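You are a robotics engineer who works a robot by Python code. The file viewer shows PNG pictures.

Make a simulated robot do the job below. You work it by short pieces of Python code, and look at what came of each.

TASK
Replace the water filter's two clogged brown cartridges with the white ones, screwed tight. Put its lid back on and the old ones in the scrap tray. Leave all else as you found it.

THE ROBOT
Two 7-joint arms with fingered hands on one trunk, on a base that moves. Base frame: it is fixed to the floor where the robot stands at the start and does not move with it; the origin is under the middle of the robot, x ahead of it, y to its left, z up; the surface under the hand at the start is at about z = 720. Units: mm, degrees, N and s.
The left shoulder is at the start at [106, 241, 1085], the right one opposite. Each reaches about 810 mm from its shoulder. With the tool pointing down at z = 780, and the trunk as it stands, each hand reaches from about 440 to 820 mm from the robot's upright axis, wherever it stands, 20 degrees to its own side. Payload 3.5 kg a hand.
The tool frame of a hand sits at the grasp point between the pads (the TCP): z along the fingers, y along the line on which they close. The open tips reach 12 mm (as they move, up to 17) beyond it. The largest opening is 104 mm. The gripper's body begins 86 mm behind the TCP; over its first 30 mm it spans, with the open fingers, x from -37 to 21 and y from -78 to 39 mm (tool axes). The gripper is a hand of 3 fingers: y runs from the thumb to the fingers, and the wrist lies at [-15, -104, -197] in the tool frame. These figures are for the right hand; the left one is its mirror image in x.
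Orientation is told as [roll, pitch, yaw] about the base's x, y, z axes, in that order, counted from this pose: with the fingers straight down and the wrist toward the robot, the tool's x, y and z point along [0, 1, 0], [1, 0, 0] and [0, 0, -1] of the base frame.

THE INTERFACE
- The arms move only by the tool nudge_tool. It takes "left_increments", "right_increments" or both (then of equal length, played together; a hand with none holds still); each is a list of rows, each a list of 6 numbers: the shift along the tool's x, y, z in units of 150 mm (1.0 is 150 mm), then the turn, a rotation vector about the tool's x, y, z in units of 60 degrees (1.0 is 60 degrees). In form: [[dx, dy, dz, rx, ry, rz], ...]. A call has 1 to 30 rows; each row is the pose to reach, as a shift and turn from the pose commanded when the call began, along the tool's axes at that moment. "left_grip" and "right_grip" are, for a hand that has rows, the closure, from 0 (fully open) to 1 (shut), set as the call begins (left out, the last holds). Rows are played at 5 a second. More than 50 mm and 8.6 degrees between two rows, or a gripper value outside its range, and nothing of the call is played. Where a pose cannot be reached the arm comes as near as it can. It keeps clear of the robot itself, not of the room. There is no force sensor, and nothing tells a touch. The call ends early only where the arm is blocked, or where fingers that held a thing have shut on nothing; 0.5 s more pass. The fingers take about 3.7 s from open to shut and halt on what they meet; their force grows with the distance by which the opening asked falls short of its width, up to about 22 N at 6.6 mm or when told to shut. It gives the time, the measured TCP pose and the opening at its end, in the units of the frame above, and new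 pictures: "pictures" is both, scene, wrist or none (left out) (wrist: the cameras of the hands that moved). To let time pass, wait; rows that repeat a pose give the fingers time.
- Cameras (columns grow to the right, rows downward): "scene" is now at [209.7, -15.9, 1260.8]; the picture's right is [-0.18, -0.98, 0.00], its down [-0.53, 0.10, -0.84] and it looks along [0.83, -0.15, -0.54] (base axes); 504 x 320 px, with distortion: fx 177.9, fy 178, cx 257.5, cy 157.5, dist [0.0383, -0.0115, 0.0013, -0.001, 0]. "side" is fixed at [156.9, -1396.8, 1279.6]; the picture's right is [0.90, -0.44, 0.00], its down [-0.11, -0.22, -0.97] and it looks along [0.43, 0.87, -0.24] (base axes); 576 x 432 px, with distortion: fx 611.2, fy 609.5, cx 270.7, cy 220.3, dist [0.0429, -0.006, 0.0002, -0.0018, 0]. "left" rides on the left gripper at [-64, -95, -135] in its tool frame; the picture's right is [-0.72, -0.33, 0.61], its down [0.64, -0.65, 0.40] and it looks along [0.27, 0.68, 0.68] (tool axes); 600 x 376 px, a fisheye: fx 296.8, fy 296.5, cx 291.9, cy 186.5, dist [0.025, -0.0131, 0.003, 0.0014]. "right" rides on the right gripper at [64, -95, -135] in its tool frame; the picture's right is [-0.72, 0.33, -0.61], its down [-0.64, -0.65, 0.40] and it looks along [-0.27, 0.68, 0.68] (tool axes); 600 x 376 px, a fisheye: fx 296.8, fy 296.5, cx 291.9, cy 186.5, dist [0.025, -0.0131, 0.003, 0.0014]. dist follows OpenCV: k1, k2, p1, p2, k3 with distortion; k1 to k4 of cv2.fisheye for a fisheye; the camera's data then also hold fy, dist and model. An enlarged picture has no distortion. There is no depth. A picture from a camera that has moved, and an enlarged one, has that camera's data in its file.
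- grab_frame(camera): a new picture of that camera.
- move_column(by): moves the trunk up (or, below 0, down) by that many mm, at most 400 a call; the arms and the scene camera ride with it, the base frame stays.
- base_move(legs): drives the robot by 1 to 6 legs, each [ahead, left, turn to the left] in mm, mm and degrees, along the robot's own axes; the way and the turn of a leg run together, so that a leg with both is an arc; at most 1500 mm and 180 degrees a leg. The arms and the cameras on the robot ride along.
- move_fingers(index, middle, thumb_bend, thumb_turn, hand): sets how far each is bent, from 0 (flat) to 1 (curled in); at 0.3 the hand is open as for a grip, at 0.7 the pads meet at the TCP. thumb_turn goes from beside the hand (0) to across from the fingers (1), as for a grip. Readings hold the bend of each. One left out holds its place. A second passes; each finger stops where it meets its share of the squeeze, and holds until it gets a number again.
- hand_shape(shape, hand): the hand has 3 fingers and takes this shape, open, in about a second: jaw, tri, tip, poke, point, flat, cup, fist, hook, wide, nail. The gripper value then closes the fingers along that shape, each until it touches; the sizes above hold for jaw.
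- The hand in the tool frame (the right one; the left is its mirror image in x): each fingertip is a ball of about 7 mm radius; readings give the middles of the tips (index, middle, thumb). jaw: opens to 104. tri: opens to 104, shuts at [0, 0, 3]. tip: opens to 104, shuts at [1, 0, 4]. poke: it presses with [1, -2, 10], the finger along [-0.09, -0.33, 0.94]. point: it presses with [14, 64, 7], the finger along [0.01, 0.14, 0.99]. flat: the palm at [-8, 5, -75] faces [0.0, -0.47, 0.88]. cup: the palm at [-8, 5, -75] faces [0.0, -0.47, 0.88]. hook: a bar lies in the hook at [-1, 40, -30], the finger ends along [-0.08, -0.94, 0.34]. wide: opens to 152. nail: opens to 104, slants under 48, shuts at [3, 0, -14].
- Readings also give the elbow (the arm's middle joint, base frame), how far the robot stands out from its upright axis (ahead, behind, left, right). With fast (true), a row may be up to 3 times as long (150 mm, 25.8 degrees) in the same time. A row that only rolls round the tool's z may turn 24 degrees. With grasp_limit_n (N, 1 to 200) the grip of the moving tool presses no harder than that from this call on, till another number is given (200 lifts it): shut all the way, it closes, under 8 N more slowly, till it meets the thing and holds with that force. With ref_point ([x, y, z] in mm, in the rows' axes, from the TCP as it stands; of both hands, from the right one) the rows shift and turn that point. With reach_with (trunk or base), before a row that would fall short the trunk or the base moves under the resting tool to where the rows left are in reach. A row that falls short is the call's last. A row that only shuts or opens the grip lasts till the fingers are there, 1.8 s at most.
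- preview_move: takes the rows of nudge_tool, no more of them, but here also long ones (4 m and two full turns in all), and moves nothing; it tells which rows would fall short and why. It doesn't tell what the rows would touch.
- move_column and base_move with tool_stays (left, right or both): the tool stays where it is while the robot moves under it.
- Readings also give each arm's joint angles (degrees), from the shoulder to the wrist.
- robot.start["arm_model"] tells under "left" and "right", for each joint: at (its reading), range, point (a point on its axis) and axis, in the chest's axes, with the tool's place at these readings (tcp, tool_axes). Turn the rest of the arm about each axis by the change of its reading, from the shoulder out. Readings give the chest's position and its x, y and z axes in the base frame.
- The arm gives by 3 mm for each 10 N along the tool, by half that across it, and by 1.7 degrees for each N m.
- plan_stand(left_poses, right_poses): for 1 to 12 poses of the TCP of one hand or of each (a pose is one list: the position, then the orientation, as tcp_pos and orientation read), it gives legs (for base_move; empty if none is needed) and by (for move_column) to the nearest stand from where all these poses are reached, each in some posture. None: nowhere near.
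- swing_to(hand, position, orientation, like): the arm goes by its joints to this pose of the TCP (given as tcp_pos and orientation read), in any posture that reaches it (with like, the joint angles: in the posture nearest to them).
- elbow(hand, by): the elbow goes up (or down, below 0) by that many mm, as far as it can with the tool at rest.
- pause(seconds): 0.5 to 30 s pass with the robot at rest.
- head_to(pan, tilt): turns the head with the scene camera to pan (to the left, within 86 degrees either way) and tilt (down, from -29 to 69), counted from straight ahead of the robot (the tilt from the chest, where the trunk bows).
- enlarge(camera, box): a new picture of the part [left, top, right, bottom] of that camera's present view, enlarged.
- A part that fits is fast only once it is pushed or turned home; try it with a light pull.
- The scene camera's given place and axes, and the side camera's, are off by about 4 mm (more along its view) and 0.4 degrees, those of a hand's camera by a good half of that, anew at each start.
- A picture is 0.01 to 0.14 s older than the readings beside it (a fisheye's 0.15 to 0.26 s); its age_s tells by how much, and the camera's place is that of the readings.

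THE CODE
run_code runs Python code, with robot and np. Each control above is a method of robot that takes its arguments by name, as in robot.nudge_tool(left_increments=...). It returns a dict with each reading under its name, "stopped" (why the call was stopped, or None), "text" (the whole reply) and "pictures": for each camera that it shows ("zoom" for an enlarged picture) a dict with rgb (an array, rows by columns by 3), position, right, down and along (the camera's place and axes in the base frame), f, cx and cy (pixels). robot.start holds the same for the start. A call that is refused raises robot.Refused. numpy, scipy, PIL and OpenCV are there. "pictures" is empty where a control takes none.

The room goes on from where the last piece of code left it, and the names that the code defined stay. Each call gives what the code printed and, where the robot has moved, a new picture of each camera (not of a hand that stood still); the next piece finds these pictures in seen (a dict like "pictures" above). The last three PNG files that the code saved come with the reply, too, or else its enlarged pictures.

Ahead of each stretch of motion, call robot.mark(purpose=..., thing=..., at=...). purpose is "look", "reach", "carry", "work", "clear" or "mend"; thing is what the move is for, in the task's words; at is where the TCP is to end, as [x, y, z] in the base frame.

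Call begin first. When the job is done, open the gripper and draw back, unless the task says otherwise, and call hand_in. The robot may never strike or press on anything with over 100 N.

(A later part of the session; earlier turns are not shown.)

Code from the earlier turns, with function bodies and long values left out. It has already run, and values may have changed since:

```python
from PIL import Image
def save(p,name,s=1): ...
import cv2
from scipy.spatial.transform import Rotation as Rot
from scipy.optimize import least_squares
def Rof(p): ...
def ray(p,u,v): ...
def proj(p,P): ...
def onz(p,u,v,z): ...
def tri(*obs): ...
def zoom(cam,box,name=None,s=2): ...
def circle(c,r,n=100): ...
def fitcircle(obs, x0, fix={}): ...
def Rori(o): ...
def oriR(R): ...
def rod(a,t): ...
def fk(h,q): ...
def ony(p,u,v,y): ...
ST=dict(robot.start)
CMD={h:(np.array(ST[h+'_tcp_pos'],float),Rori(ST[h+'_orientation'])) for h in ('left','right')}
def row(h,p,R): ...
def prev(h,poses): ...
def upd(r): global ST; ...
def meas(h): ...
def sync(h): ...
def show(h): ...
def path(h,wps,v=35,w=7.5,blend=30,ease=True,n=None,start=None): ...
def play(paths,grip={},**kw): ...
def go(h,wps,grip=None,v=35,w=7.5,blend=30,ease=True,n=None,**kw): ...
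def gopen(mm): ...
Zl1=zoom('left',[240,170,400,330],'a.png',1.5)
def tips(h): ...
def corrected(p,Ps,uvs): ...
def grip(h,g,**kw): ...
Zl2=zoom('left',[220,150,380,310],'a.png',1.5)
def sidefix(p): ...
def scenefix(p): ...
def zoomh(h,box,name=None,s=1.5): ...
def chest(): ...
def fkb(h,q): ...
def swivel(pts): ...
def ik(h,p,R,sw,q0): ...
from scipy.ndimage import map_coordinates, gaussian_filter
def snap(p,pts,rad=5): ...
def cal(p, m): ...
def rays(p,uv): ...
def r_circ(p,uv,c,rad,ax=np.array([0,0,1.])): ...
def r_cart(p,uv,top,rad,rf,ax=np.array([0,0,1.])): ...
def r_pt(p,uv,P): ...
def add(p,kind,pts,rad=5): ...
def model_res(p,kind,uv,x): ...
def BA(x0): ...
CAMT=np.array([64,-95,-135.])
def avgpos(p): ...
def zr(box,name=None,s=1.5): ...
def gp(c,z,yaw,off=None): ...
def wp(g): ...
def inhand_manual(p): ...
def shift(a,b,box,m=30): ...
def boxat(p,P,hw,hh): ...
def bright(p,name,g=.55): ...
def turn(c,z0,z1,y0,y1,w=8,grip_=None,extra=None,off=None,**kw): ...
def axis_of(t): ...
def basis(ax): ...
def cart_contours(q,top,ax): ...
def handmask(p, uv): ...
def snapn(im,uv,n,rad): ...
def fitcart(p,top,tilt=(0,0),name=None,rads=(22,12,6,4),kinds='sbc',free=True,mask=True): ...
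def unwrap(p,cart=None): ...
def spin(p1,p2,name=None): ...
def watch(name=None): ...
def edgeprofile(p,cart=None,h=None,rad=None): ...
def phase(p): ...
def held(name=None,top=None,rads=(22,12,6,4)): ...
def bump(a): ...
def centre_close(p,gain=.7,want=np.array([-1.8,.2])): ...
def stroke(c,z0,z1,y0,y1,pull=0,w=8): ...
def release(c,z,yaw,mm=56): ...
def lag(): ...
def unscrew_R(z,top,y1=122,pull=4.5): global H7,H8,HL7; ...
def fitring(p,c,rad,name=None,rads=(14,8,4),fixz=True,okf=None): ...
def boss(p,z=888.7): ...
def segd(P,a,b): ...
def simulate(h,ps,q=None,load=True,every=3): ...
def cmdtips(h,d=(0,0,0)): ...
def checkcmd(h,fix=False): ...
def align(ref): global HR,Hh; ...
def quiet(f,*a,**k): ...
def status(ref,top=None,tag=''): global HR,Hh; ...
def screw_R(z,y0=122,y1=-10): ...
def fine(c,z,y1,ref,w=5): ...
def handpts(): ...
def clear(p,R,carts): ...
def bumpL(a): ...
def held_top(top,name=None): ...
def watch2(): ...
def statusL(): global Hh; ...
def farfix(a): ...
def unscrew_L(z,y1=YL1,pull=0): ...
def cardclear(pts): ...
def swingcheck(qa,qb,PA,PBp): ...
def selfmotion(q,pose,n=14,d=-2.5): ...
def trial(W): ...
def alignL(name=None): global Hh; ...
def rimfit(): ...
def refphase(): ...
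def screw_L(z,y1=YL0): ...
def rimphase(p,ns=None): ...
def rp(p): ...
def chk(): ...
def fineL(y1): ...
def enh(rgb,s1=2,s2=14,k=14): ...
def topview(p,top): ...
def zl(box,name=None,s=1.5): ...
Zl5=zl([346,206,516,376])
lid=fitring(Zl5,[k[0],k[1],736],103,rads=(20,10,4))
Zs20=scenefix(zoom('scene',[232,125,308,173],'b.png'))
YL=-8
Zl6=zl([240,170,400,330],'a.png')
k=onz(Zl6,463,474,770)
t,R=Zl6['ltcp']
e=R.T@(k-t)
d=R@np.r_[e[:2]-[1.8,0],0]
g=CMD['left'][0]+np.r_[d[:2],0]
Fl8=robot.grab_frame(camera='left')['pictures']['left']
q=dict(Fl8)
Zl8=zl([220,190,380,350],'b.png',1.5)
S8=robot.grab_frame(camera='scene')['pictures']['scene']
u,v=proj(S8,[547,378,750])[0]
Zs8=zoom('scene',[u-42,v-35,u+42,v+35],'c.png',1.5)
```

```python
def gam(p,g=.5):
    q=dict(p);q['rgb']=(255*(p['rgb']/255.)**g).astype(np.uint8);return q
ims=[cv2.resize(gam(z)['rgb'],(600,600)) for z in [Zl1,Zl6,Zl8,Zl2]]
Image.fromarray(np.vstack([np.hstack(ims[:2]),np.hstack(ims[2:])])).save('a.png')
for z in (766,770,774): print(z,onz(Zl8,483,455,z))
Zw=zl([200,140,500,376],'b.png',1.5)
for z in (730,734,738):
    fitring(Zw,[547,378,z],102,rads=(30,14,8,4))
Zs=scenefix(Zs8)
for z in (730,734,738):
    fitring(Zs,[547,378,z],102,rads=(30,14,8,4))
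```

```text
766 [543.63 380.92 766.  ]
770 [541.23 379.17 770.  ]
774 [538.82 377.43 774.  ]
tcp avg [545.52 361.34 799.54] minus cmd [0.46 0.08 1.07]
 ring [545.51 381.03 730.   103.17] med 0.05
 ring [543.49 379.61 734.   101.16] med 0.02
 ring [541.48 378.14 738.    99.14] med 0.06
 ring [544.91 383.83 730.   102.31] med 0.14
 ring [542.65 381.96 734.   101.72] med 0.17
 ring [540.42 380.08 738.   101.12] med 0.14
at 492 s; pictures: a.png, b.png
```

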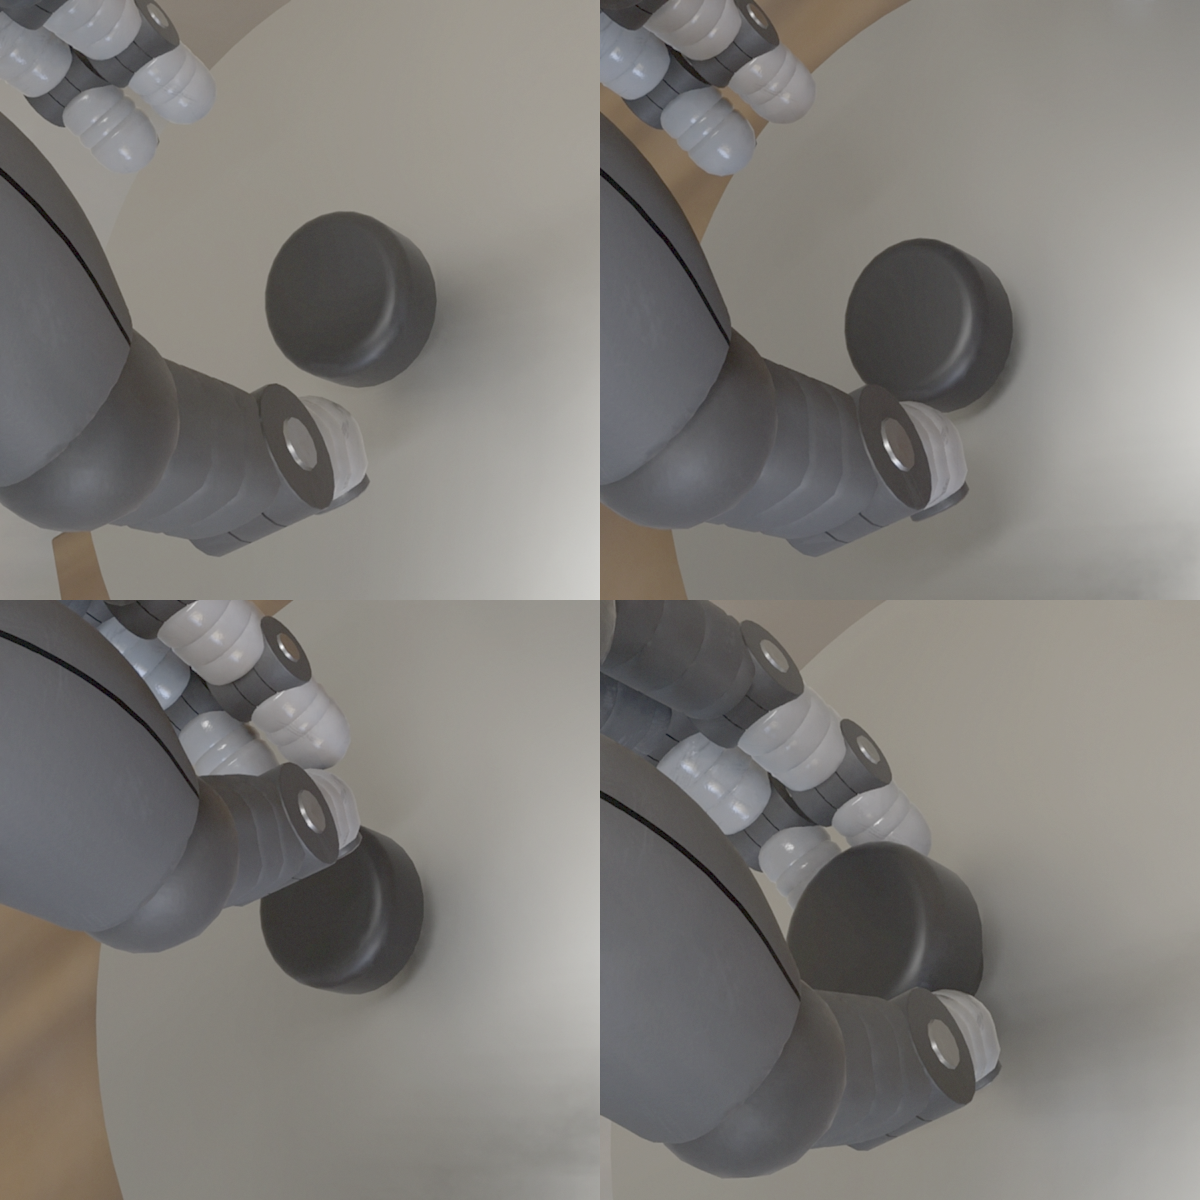

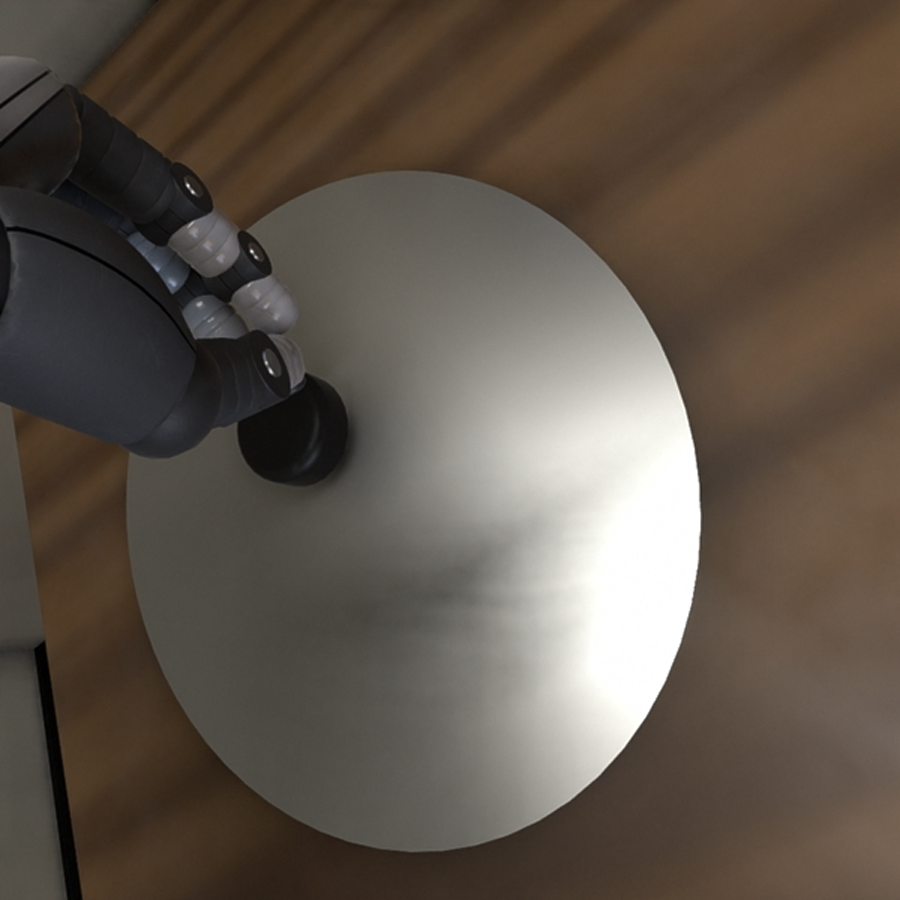

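```python
from scipy.spatial import ConvexHull
def knobpts(c,R,rad=17,h=14,f=3.5):
    a=np.radians(np.arange(0,360,5));pr=[(rad-f+f*np.sin(t),-(f-f*np.cos(t))) for t in np.linspace(0,np.pi/2,6)]+[(rad-f+f*np.sin(t),-h+(f-f*np.cos(t))) for t in np.linspace(0,np.pi/2,6)]
    return np.vstack([c+np.c_[r*np.cos(a),r*np.sin(a),np.full(len(a),z)] for r,z in pr])
def hulld(uv,E):
    H=ConvexHull(uv);return (E@H.equations[:,:2].T+H.equations[:,2]).max(1)
def edge(z,c0,angs):
    g=cv2.GaussianBlur(z['rgb'].astype(np.float32).mean(2),(0,0),1.2);E=[]
    for a in np.radians(angs):
        r=np.arange(95,175,.5);x=c0[0]+r*np.cos(a);y=c0[1]+r*np.sin(a)
        v=cv2.remap(g,x.astype(np.float32)[None],y.astype(np.float32)[None],cv2.INTER_LINEAR)[0]
        k=np.argmax(np.gradient(v));E.append((x[k],y[k]))
    return np.array(E)
sets={'Zl1':(Zl1,(526,448),np.r_[130:420:6]),'Zl6':(Zl6,(493,487),np.r_[150:425:6]),'Zl8':(Zl8,(513,464),np.r_[-70:180:6]),'Zl2':(Zl2,(430,512),np.r_[-60:15:4,-160:-80:5])}
out=[]
for n,(z,c0,an) in sets.items():
    print(n,[k for k in z if k!='rgb'])
    E=edge(z,c0,an);t,R=z['ltcp'] if 'ltcp' in z else z['tcp']
    g=t+R@[0,0,30 if n!='Zl2' else -8]
    for fixh in (False,True):
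        s=least_squares(lambda x:np.r_[hulld(proj(z,knobpts(x[:3],R,17,x[3])),E),(x[3]-16)*(50 if fixh else .01)],np.r_[g,14],loss='soft_l1')
        print('  ',s.x,'tool',R.T@(s.x[:3]-t),'med',np.median(abs(s.fun)).round(2),'tcp',t)
    im=gam(z)['rgb'].copy();uv=proj(z,knobpts(s.x[:3],R,17,s.x[3]));H=ConvexHull(uv)
    cv2.polylines(im,[uv[H.vertices].round().astype(np.int32)],True,(0,255,0),1)
    for e in E: cv2.circle(im,tuple(e.round().astype(int)),2,(255,0,0),-1)
    cv2.circle(im,tuple(proj(z,s.x[:3])[0].round().astype(int)),3,(255,255,0),-1)
    out.append(im[200:750,200:750])
Image.fromarray(np.vstack([np.hstack(out[:2]),np.hstack(out[2:])])).save('a.png')
```

```text
Zl1 ['position', 'right', 'down', 'along', 'f', 'cx', 'cy', 'age_s']
Traceback (most recent call last):
  File "code102", line 18, in <module>
    E=edge(z,c0,an);t,R=z['ltcp'] if 'ltcp' in z else z['tcp']
                                                      ~^^^^^^^
KeyError: 'tcp'
at 492 s; pictures: none, as the robot has not moved
```

```python
# same boxes now -> same camera in the tool frame
A=zl([240,170,400,330],None,1.5);B=zl([220,150,380,310],None,1.5)
def asnow(z,ref):
    q=dict(ref);q['rgb']=z['rgb'];print(z['f'],ref['f'],z['cx'],ref['cx']);return q
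sets={'Zl1':(asnow(Zl1,A),(526,448),np.r_[130:420:6]),'Zl6':(asnow(Zl6,A),(493,487),np.r_[150:425:6]),'Zl8':(Zl8,(513,464),np.r_[-70:180:6]),'Zl2':(asnow(Zl2,B),(430,512),np.r_[-60:15:4,-160:-80:5])}
out=[]
for n,(z,c0,an) in sets.items():
    print(n)
    E=edge(z,c0,an);t,R=z['ltcp']
    g=t+R@[0,0,30 if n!='Zl2' else -8]
    for fixh in (False,True):
        s=least_squares(lambda x:np.r_[hulld(proj(z,knobpts(x[:3],R,17,x[3])),E),(x[3]-16)*(50 if fixh else .01)],np.r_[g,14],loss='soft_l1')
        print('  ',s.x,'tool',R.T@(s.x[:3]-t),'med',np.median(abs(s.fun)).round(2),'tcp',t)
    im=gam(z)['rgb'].copy();uv=proj(z,knobpts(s.x[:3],R,17,s.x[3]));H=ConvexHull(uv)
    cv2.polylines(im,[uv[H.vertices].round().astype(np.int32)],True,(0,255,0),1)
    for e in E: cv2.circle(im,tuple(int(k) for k in e.round()),2,(255,0,0),-1)
    cv2.circle(im,tuple(int(k) for k in proj(z,s.x[:3])[0].round()),3,(255,255,0),-1)
    out.append(im[200:750,200:750])
Image.fromarray(np.vstack([np.hstack(out[:2]),np.hstack(out[2:])])).save('a.png')
```

```text
tcp avg [545.52 361.34 799.54] minus cmd [0.46 0.08 1.07]
tcp avg [545.52 361.34 799.54] minus cmd [0.46 0.08 1.07]
1484.5500000000002 1484.5500000000002 285.54999999999995 285.54999999999995
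1484.5500000000002 1484.5500000000002 285.54999999999995 285.54999999999995
1538.8500000000001 1538.8500000000001 402.09999999999997 402.09999999999997
Zl1
   [547.11 356.69 762.56  16.65] tool [-4.44  2.36 36.96] med 0.25 tcp [545.52 361.34 799.54]
   [546.32 356.36 763.6   16.  ] tool [-4.88  1.62 35.92] med 0.36 tcp [545.52 361.34 799.54]
Zl6
   [546.9  364.19 761.5   16.57] tool [ 2.96  1.1  38.04] med 0.23 tcp [545.52 361.34 799.54]
   [546.12 363.84 762.56  16.  ] tool [ 2.49  0.37 36.98] med 0.28 tcp [545.52 361.34 799.54]
Zl8
   [544.58 380.6  767.05  16.29] tool [18.88 -3.53 32.54] med 0.26 tcp [545.52 361.34 799.54]
   [544.3  380.4  767.39  16.  ] tool [18.65 -3.78 32.2 ] med 0.31 tcp [545.52 361.34 799.54]
Zl2
   [546.37 362.17 806.9   16.1 ] tool [ 0.96  0.7  -7.36] med 0.33 tcp [545.52 361.34 799.54]
   [546.11 362.07 807.17  16.  ] tool [ 0.82  0.46 -7.63] med 0.33 tcp [545.52 361.34 799.54]
at 492 s; pictures: a.png
```

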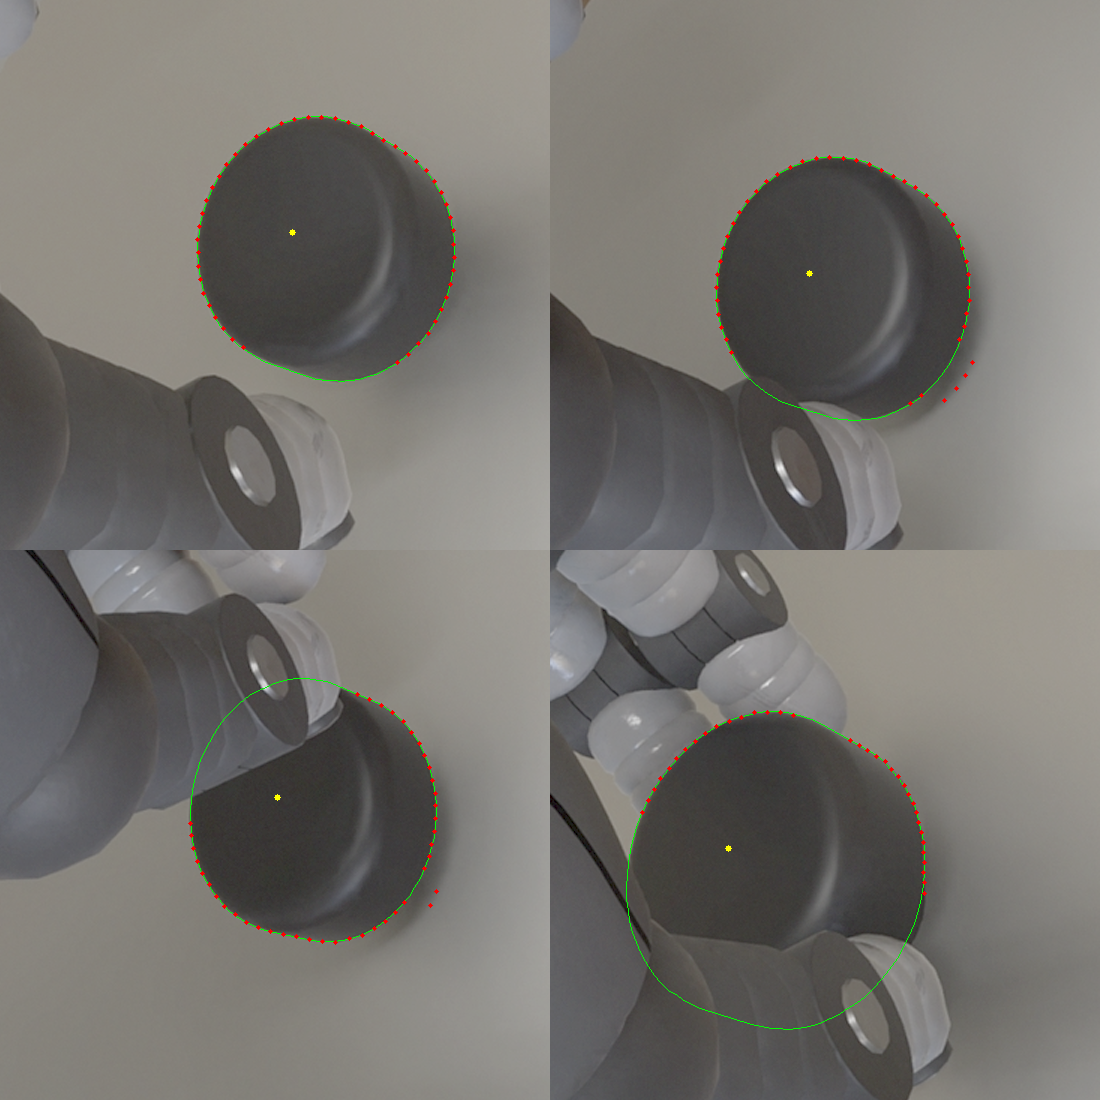

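```python
robot.mark(purpose='mend',thing='lid',at=[542,380,760])
r=go('left',[[542,379.9,797,0,0,-8],[542,379.9,760.3,0,0,-8]],grip=gopen(62),v=10,blend=8,n=16)
print(ST['left_fingertips'])
Zl9=zl([220,150,380,310],None,1.5);save(gam(Zl9),'a.png')
```

```text
left t 495.4 pos [545.0, 380.6, 759.8] ori [0.1, 0.2, -8.2] open 62.5 | cmd [542.  379.9 760.3] [ 0.  0. -8.] 
   q [30.0, 57.6, -53.8, 86.7, 34.6, -34.0, 39.8] elbow [215.7, 518.9, 1081.4] tips [[-5.8, 38.1, 4.1], [10.9, 37.7, 4.4], [-0.1, -38.9, 3.4]] stopped None
[[-5.8, 38.1, 4.1], [10.9, 37.7, 4.4], [-0.1, -38.9, 3.4]]
tcp avg [543.96 380.6  759.84] minus cmd [ 1.96  0.7  -0.46]
at 495 s; pictures: scene, left, side, a.png
```

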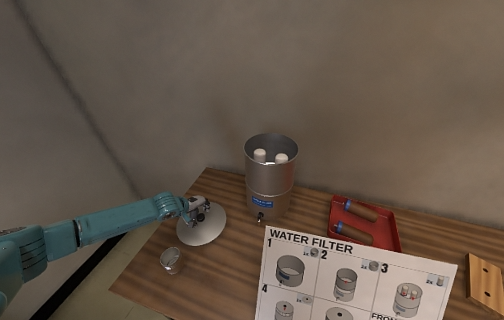

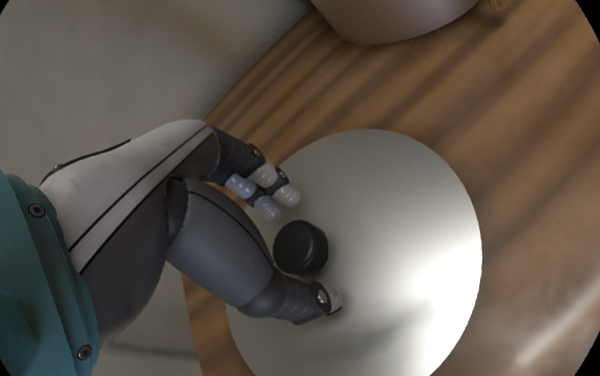

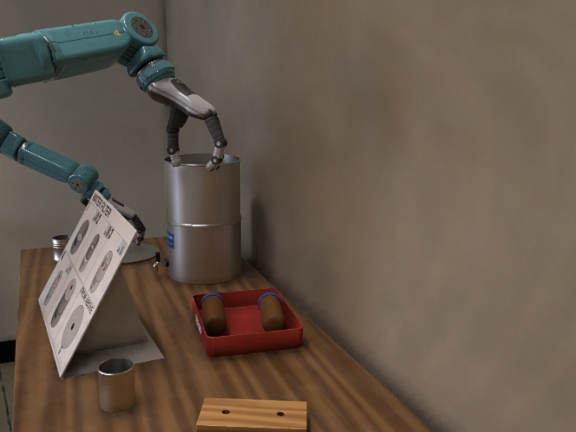

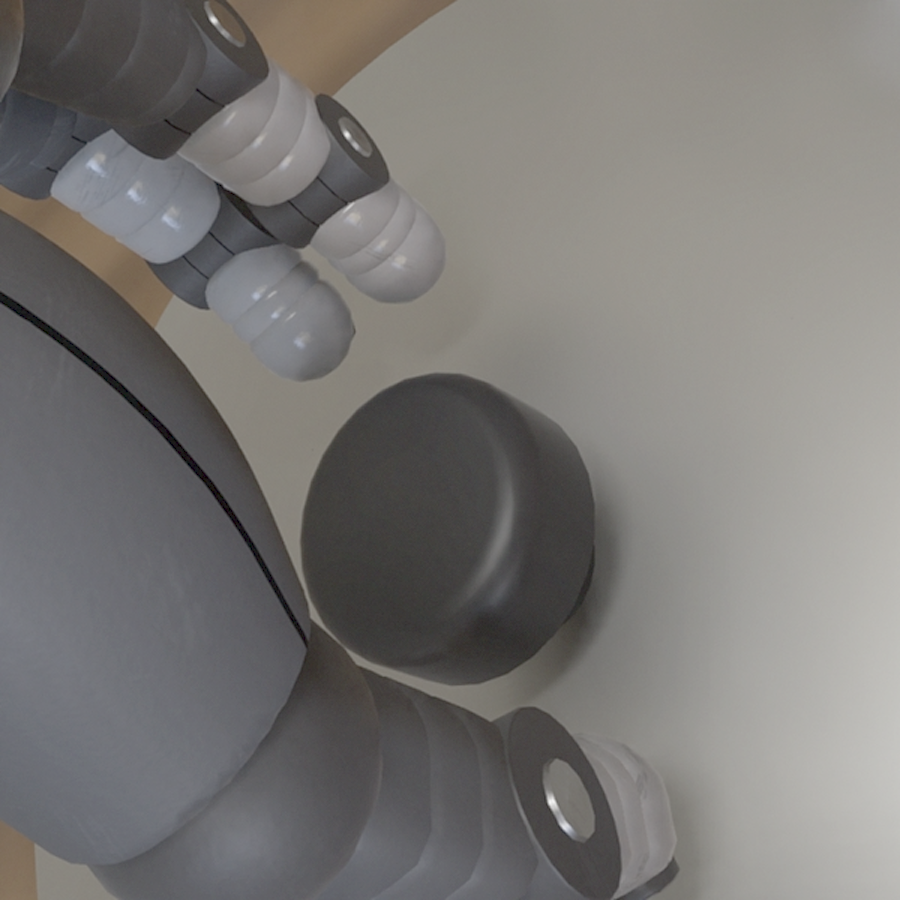

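```python
def fitknob(z,c0,an,z0=-8):
    E=edge(z,c0,an);t,R=z['ltcp'];g=t+R@[0,0,z0]
    s=least_squares(lambda x:np.r_[hulld(proj(z,knobpts(x[:3],R,17,x[3])),E),(x[3]-16.3)*5],np.r_[g,16],loss='soft_l1')
    print('  ',s.x,'tool',R.T@(s.x[:3]-t),'med',np.median(abs(s.fun)).round(2),'tcp',t);return s.x
fitknob(Zl9,(448,530),np.r_[50:360:6])
t,R=Zl9['ltcp'];print(proj(Zl9,t+np.array(ST['left_fingertips'])@R.T))
```

```text
[544.88 381.35 762.82  16.42] tool [ 0.88  0.79 -2.98] med 0.43 tcp [543.96 380.6  759.84]
[[378.79 267.02]
 [291.73 347.77]
 [579.73 839.88]]
at 495 s; pictures: none, as the robot has not moved
```

```python
Zw2=zl([200,110,500,376],'b.png',1.5)
y=fitring(Zw2,[543.5,379.6,734],101.16,rads=(30,14,8,4),fixz=False)
t,R=Zw2['ltcp'];print(R.T@(y[:3]-t))
def fitring5(p,c,rad,rads=(8,4,3)):
    im=gaussian_filter(np.sqrt(p['rgb'].astype(float)+4),(1.2,1.2,0));H,W=im.shape[:2];x=np.r_[c,0,0].astype(float)
    def ring(x,m=361):
        return x[:3]+(circle(np.zeros(3),rad,m)[:-1])@Rot.from_rotvec(np.radians([x[3],x[4],0])).as_matrix().T
    for rd in rads:
        uv=proj(p,ring(x,121));d=np.roll(uv,-1,0)-np.roll(uv,1,0);n=np.c_[-d[:,1],d[:,0]]/np.linalg.norm(d,axis=1)[:,None]
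        ok=(uv[:,0]>8)&(uv[:,0]<W-8)&(uv[:,1]>8)&(uv[:,1]<H-8)
        e=snapn(im,uv[ok],n[ok],rd)
        s=least_squares(lambda x:hulld(proj(p,ring(x)),e),x,loss='cauchy',f_scale=.5);x=s.x
    print(' ring5',x,'med',np.median(abs(s.fun)).round(2));return x
fitring5(Zw,[543.5,379.6,734],101.16);fitring5(Zw2,y[:3],101.16)
Zs9=zoom('scene',[u-24,v-22,u+24,v+18],None,1.5);save(gam(Zs9,.6),'c.png')
checkcmd('left')
```

```text
tcp avg [543.96 380.6  759.84] minus cmd [ 1.96  0.7  -0.46]
 ring [543.84 380.45 729.31 101.16] med 0.06
[-0.22  0.01 30.53]
 ring5 [543.48 379.74 733.86  -0.12  -0.23] med 0.01
 ring5 [543.78 380.62 729.22  -0.12  -0.24] med 0.01
robot cmd [542.3  380.37 761.02] [ 0.03 -0.05 -7.99] mine [542.  379.9 760.3] [ 0.  0. -8.]
at 495 s; pictures: scene, side, b.png, c.png
```

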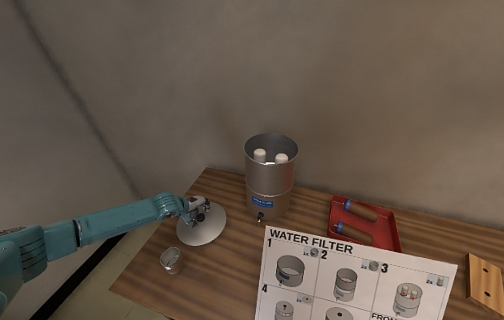

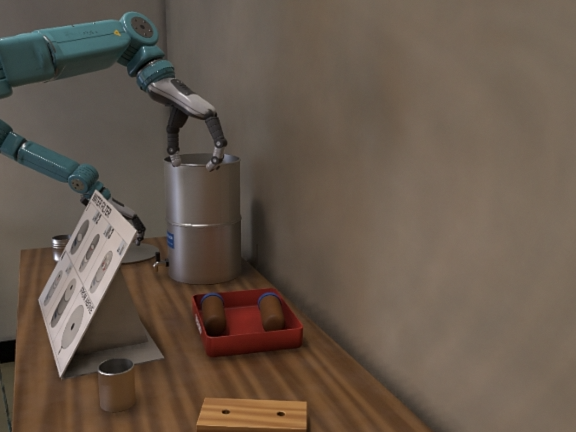

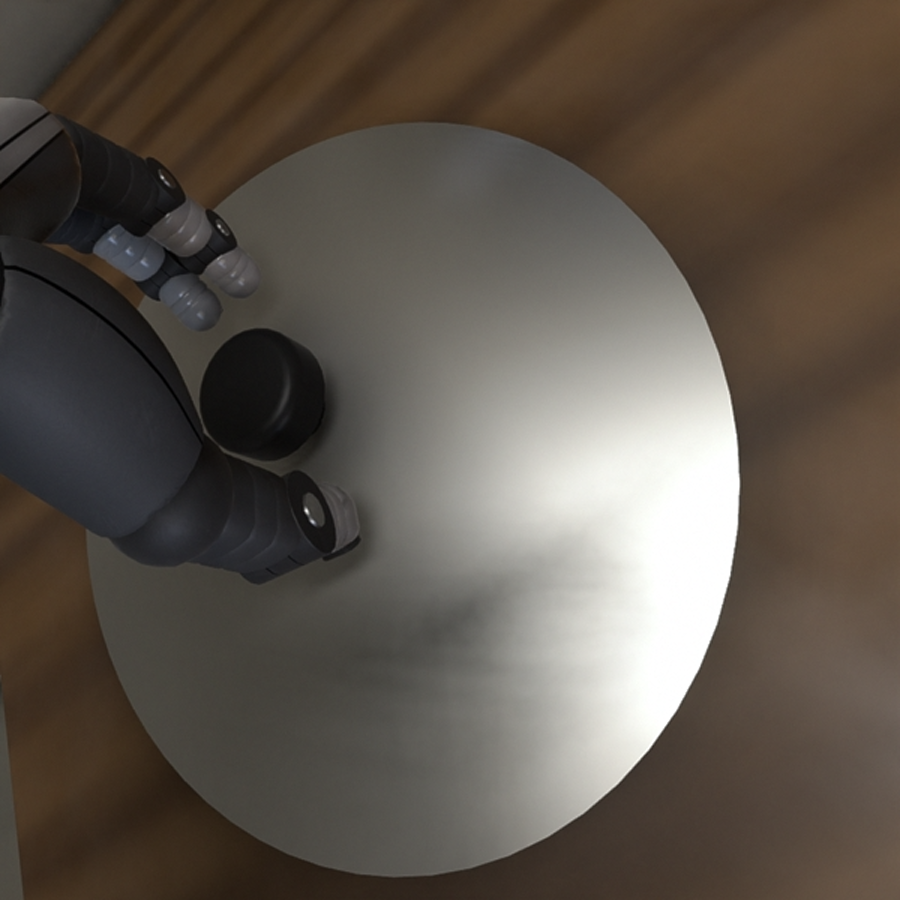

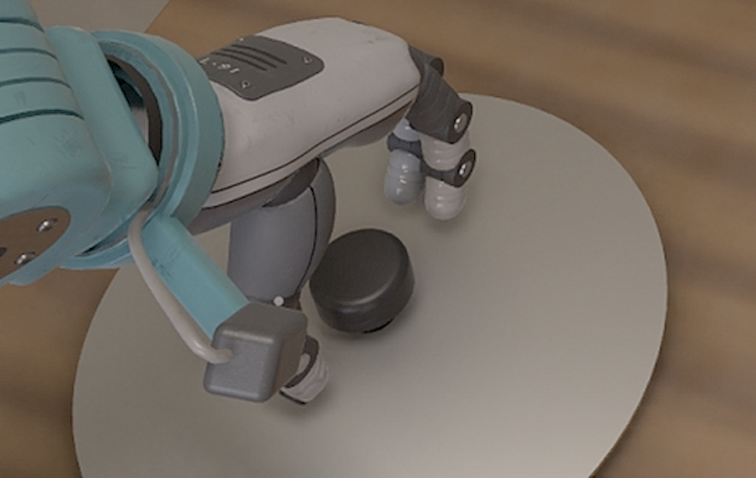

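```python
robot.mark(purpose='reach',thing='lid',at=[542,380,756])
r=go('left',[[542,380.0,756.3]],grip=1.0,n=3)
r=grip('left',1.0)
Zl10=zl([220,150,380,310],None,1.5);save(gam(Zl10),'a.png')
fitknob(Zl10,(430,512),np.r_[-60:15:4,-160:-80:5])
Zw3=zl([200,110,500,376],None,1.5);y=fitring(Zw3,[543.5,379.6,730],101.16,rads=(30,14,8,4),fixz=False);x=fitring5(Zw3,y[:3],101.16)
t,R=Zw3['ltcp'];print(R.T@(x[:3]-t))
```

```text
left t 497.1 pos [542.7, 380.0, 756.3] ori [0.0, 0.1, -8.2] open 26.4 | cmd [542.  380.  756.3] [ 0.  0. -8.] 
   q [29.6, 57.3, -53.8, 86.2, 34.2, -33.4, 39.9] elbow [217.2, 515.8, 1079.8] tips [[-6.1, 17.6, 4.3], [10.6, 19.7, 3.2], [-0.1, -23.2, 2.9]] stopped None
left t 497.6 pos [542.2, 380.2, 756.2] ori [0.0, 0.2, -8.1] open 24.2 | cmd [542.  380.  756.3] [ 0.  0. -8.] 
   q [29.5, 57.3, -53.8, 86.2, 34.1, -33.5, 40.0] elbow [217.2, 515.8, 1079.8] tips [[-7.2, 17.3, 3.8], [12.1, 18.5, 4.0], [0.6, -21.4, 3.7]] stopped None
tcp avg [541.35 380.47 756.48] minus cmd [-0.65  0.47  0.18]
   [541.92 381.75 764.77  16.31] tool [ 1.35  0.35 -8.29] med 0.38 tcp [541.35 380.47 756.48]
tcp avg [541.35 380.47 756.48] minus cmd [-0.65  0.47  0.18]
 ring [541.54 381.16 730.55 101.16] med 0.08
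 ring5 [541.49 381.28 730.4   -0.01  -0.34] med 0.03
[ 0.82  0.11 26.08]
at 498 s; pictures: scene, left, side, a.png
```

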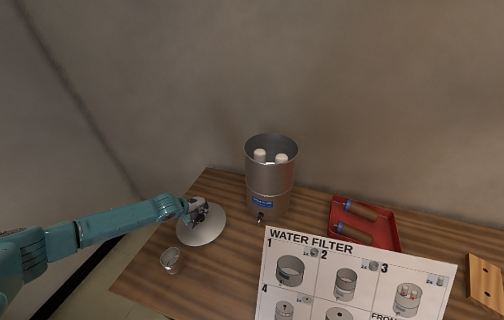

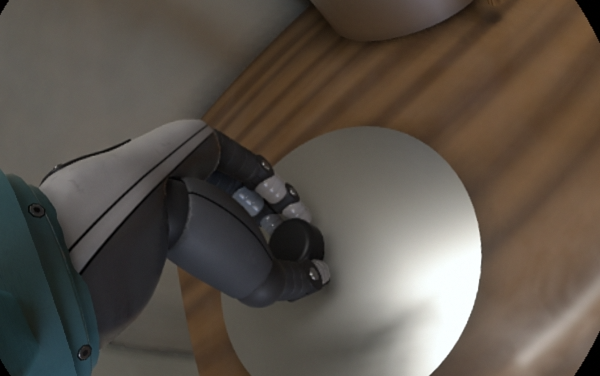

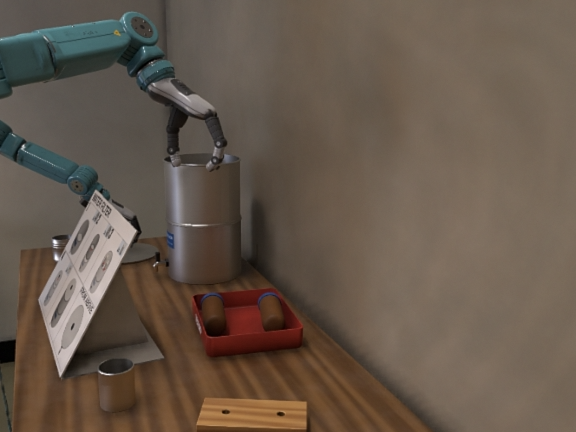

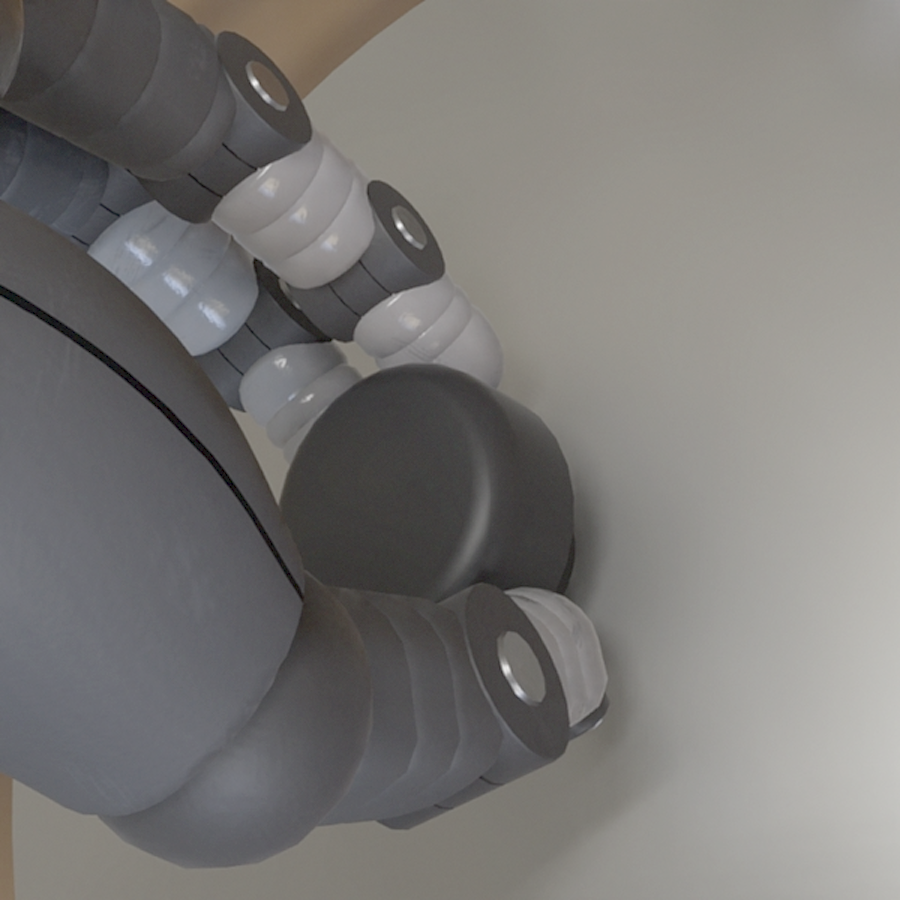

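```python
def lidinhand(name=None):
    Z=zl([200,110,500,376],name,1.5);t,R=Z['ltcp']
    y=fitring(Z,t+R@[.8,.1,26.5],101.16,rads=(14,8,4),fixz=False);x=fitring5(Z,y[:3],101.16)
    print('lid in tool',R.T@(x[:3]-t));return x,R.T@(x[:3]-t)
robot.mark(purpose='carry',thing='lid',at=[702,122,1098])
r=go('left',[[543,379,800]],v=18)
x,lt=lidinhand()
if not r['stopped'] and abs(lt[2]-26.5)<3 and np.hypot(*x[3:])<3 and 22<ST['left_opening']<27:
    r=go('left',[[555,362,1040],[590,320,1122],[690,140,1118],[701.5,122,1098]],v=36,blend=45)
    x,lt=lidinhand('a.png')
    Zd9=zoom('side',[155,105,251,177],'b.png',1.5)
    Zs10=zoom('scene',[228,112,314,178],'c.png',1.5)
```

```text
left t 498.9 pos [544.5, 379.6, 799.6] ori [0.0, 0.2, -8.1] open 22.7 | cmd [543. 379. 800.] [ 0.  0. -8.] 
   q [31.0, 62.0, -52.1, 94.1, 37.2, -38.9, 40.5] elbow [212.9, 528.8, 1106.1] tips [[-7.2, 17.3, 3.8], [12.1, 18.5, 4.0], [0.6, -21.4, 3.7]] stopped None
tcp avg [543.9  379.67 800.18] minus cmd [0.9  0.67 0.18]
 ring [543.99 379.84 773.05 101.16] med 0.06
 ring5 [543.99 379.9  773.25  -0.2    0.22] med 0.02
lid in tool [ 0.24  0.15 26.94]
left t 503.0 pos [699.4, 124.2, 1097.6] ori [0.1, 0.1, -8.1] open 22.9 | cmd [ 701.5  122.  1098. ] [ 0.  0. -8.] 
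   q [84.3, 18.1, -56.0, 66.3, 44.1, -82.5, 35.5] elbow [397.8, 324.1, 1199.9] tips [[-6.0, 16.9, 4.2], [9.6, 19.1, 4.0], [0.6, -21.4, 3.7]] stopped None
tcp avg [ 699.38  124.47 1097.62] minus cmd [-2.12  2.47 -0.38]
 ring [ 698.86  124.53 1070.44  101.16] med 0.25
 ring5 [ 698.94  125.3  1070.45   -1.33    0.62] med 0.04
lid in tool [ 0.71 -0.51 27.17]
at 503 s; pictures: scene, left, side, a.png, b.png, c.png
```

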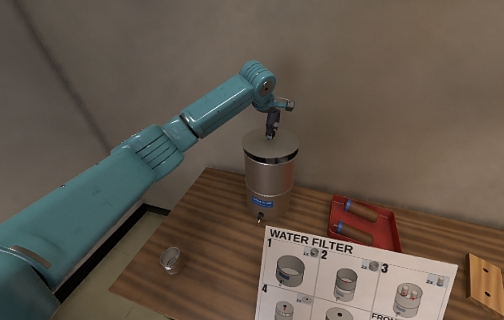

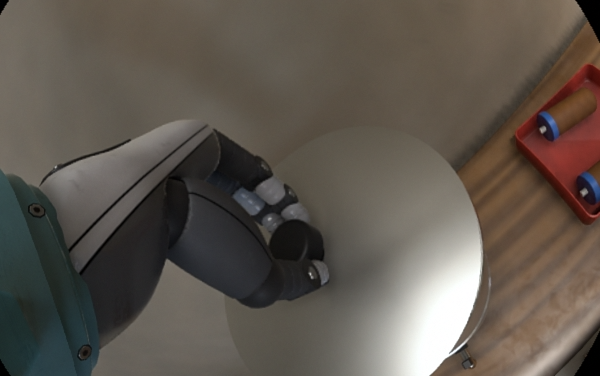

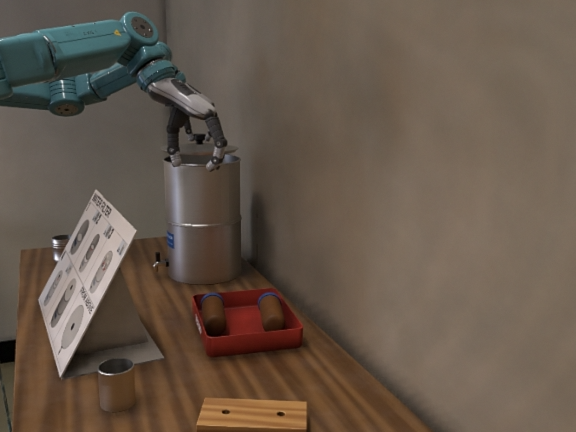

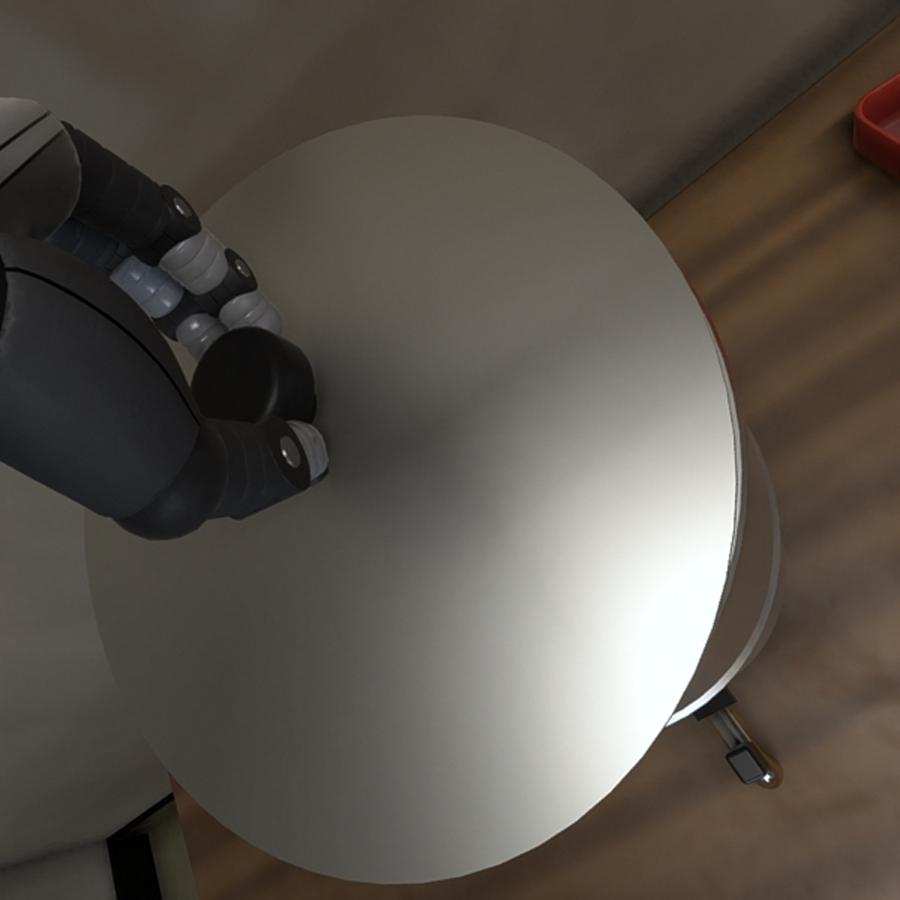

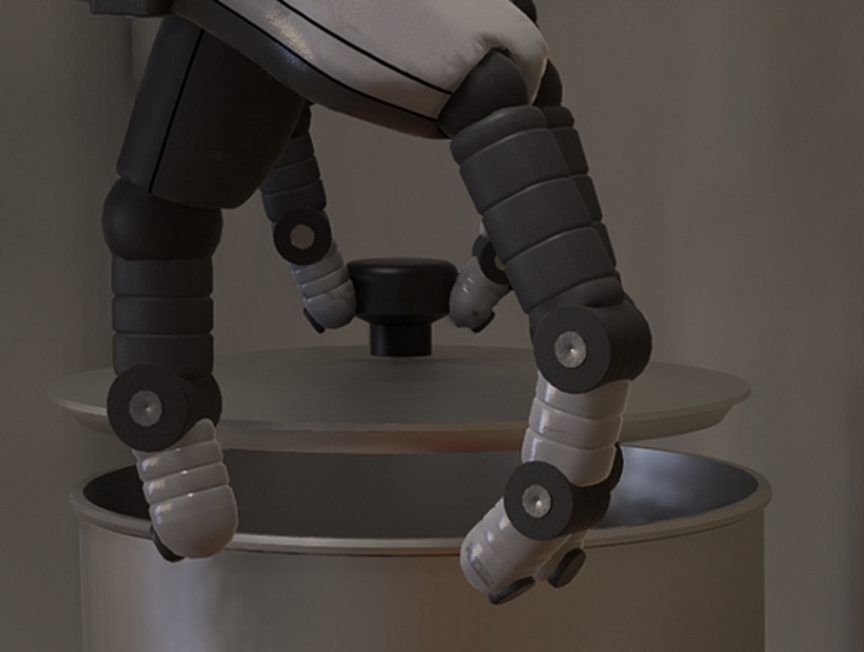

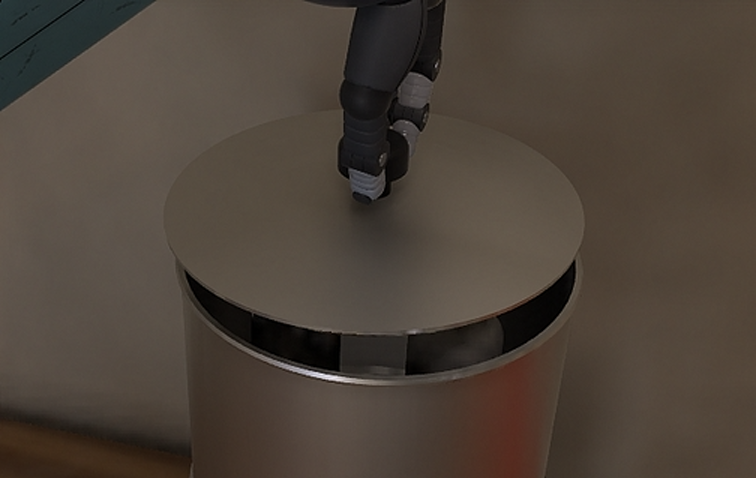

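```python
D=sidefix(Zd9);S=scenefix(Zs10)
def ext(p,c,rad):
    uv=proj(p,circle(np.array(c,float),rad,721));i=uv[:,0].argmin();j=uv[:,0].argmax();return np.r_[uv[i],uv[j],uv[:,1].min(),uv[:,1].max()]
print('side rim',ext(D,[701.5,123,1042.5],101.5),'lid',ext(D,[701.5,123,1071],101.5))
print('scene rim',ext(S,[701.5,123,1042.5],101.5),'lid',ext(S,[701.5,123,1071],101.5))
im=gam(Zs10,.6)['rgb'];im=cv2.resize(im[80:420,140:620],None,fx=2.5,fy=2.5,interpolation=cv2.INTER_CUBIC)
Image.fromarray(im).save('b.png')
im=im.copy()
for c,rad,col in [([701.5,123,1042.5],98.6,(0,255,0)),([701.5,123,1071],101.5,(255,0,0))]:
    for q in proj(S,circle(np.array(c),rad,73)): cv2.circle(im,(int(round((q[0]-140+.5)*2.5-.5)),int(round((q[1]-80+.5)*2.5-.5))),1,col,-1)
Image.fromarray(im).save('a.png')
for z in (1069,1071,1073): fitring(S,[697,126,z],101.5,rads=(10,6,3))
im=gam(Zd9,.6)['rgb'];Image.fromarray(cv2.resize(im[320:600,20:820],None,fx=1.75,fy=1.75,interpolation=cv2.INTER_CUBIC)).save('c.png')
```

```text
side rim [ 65.14 486.87 764.53 476.1  430.29 532.63] lid [ 60.88 388.59 763.37 379.07 338.41 429.24]
scene rim [176.11 258.83 581.32 271.17 150.22 379.95] lid [173.12 210.7  589.65 223.66 105.18 329.11]
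 ring [ 699.3   127.32 1069.    101.86] med 0.25
 ring [ 696.25  126.96 1071.    101.29] med 0.25
 ring [ 692.96  126.59 1073.    100.69] med 0.24
at 503 s; pictures: b.png, a.png, c.png
```

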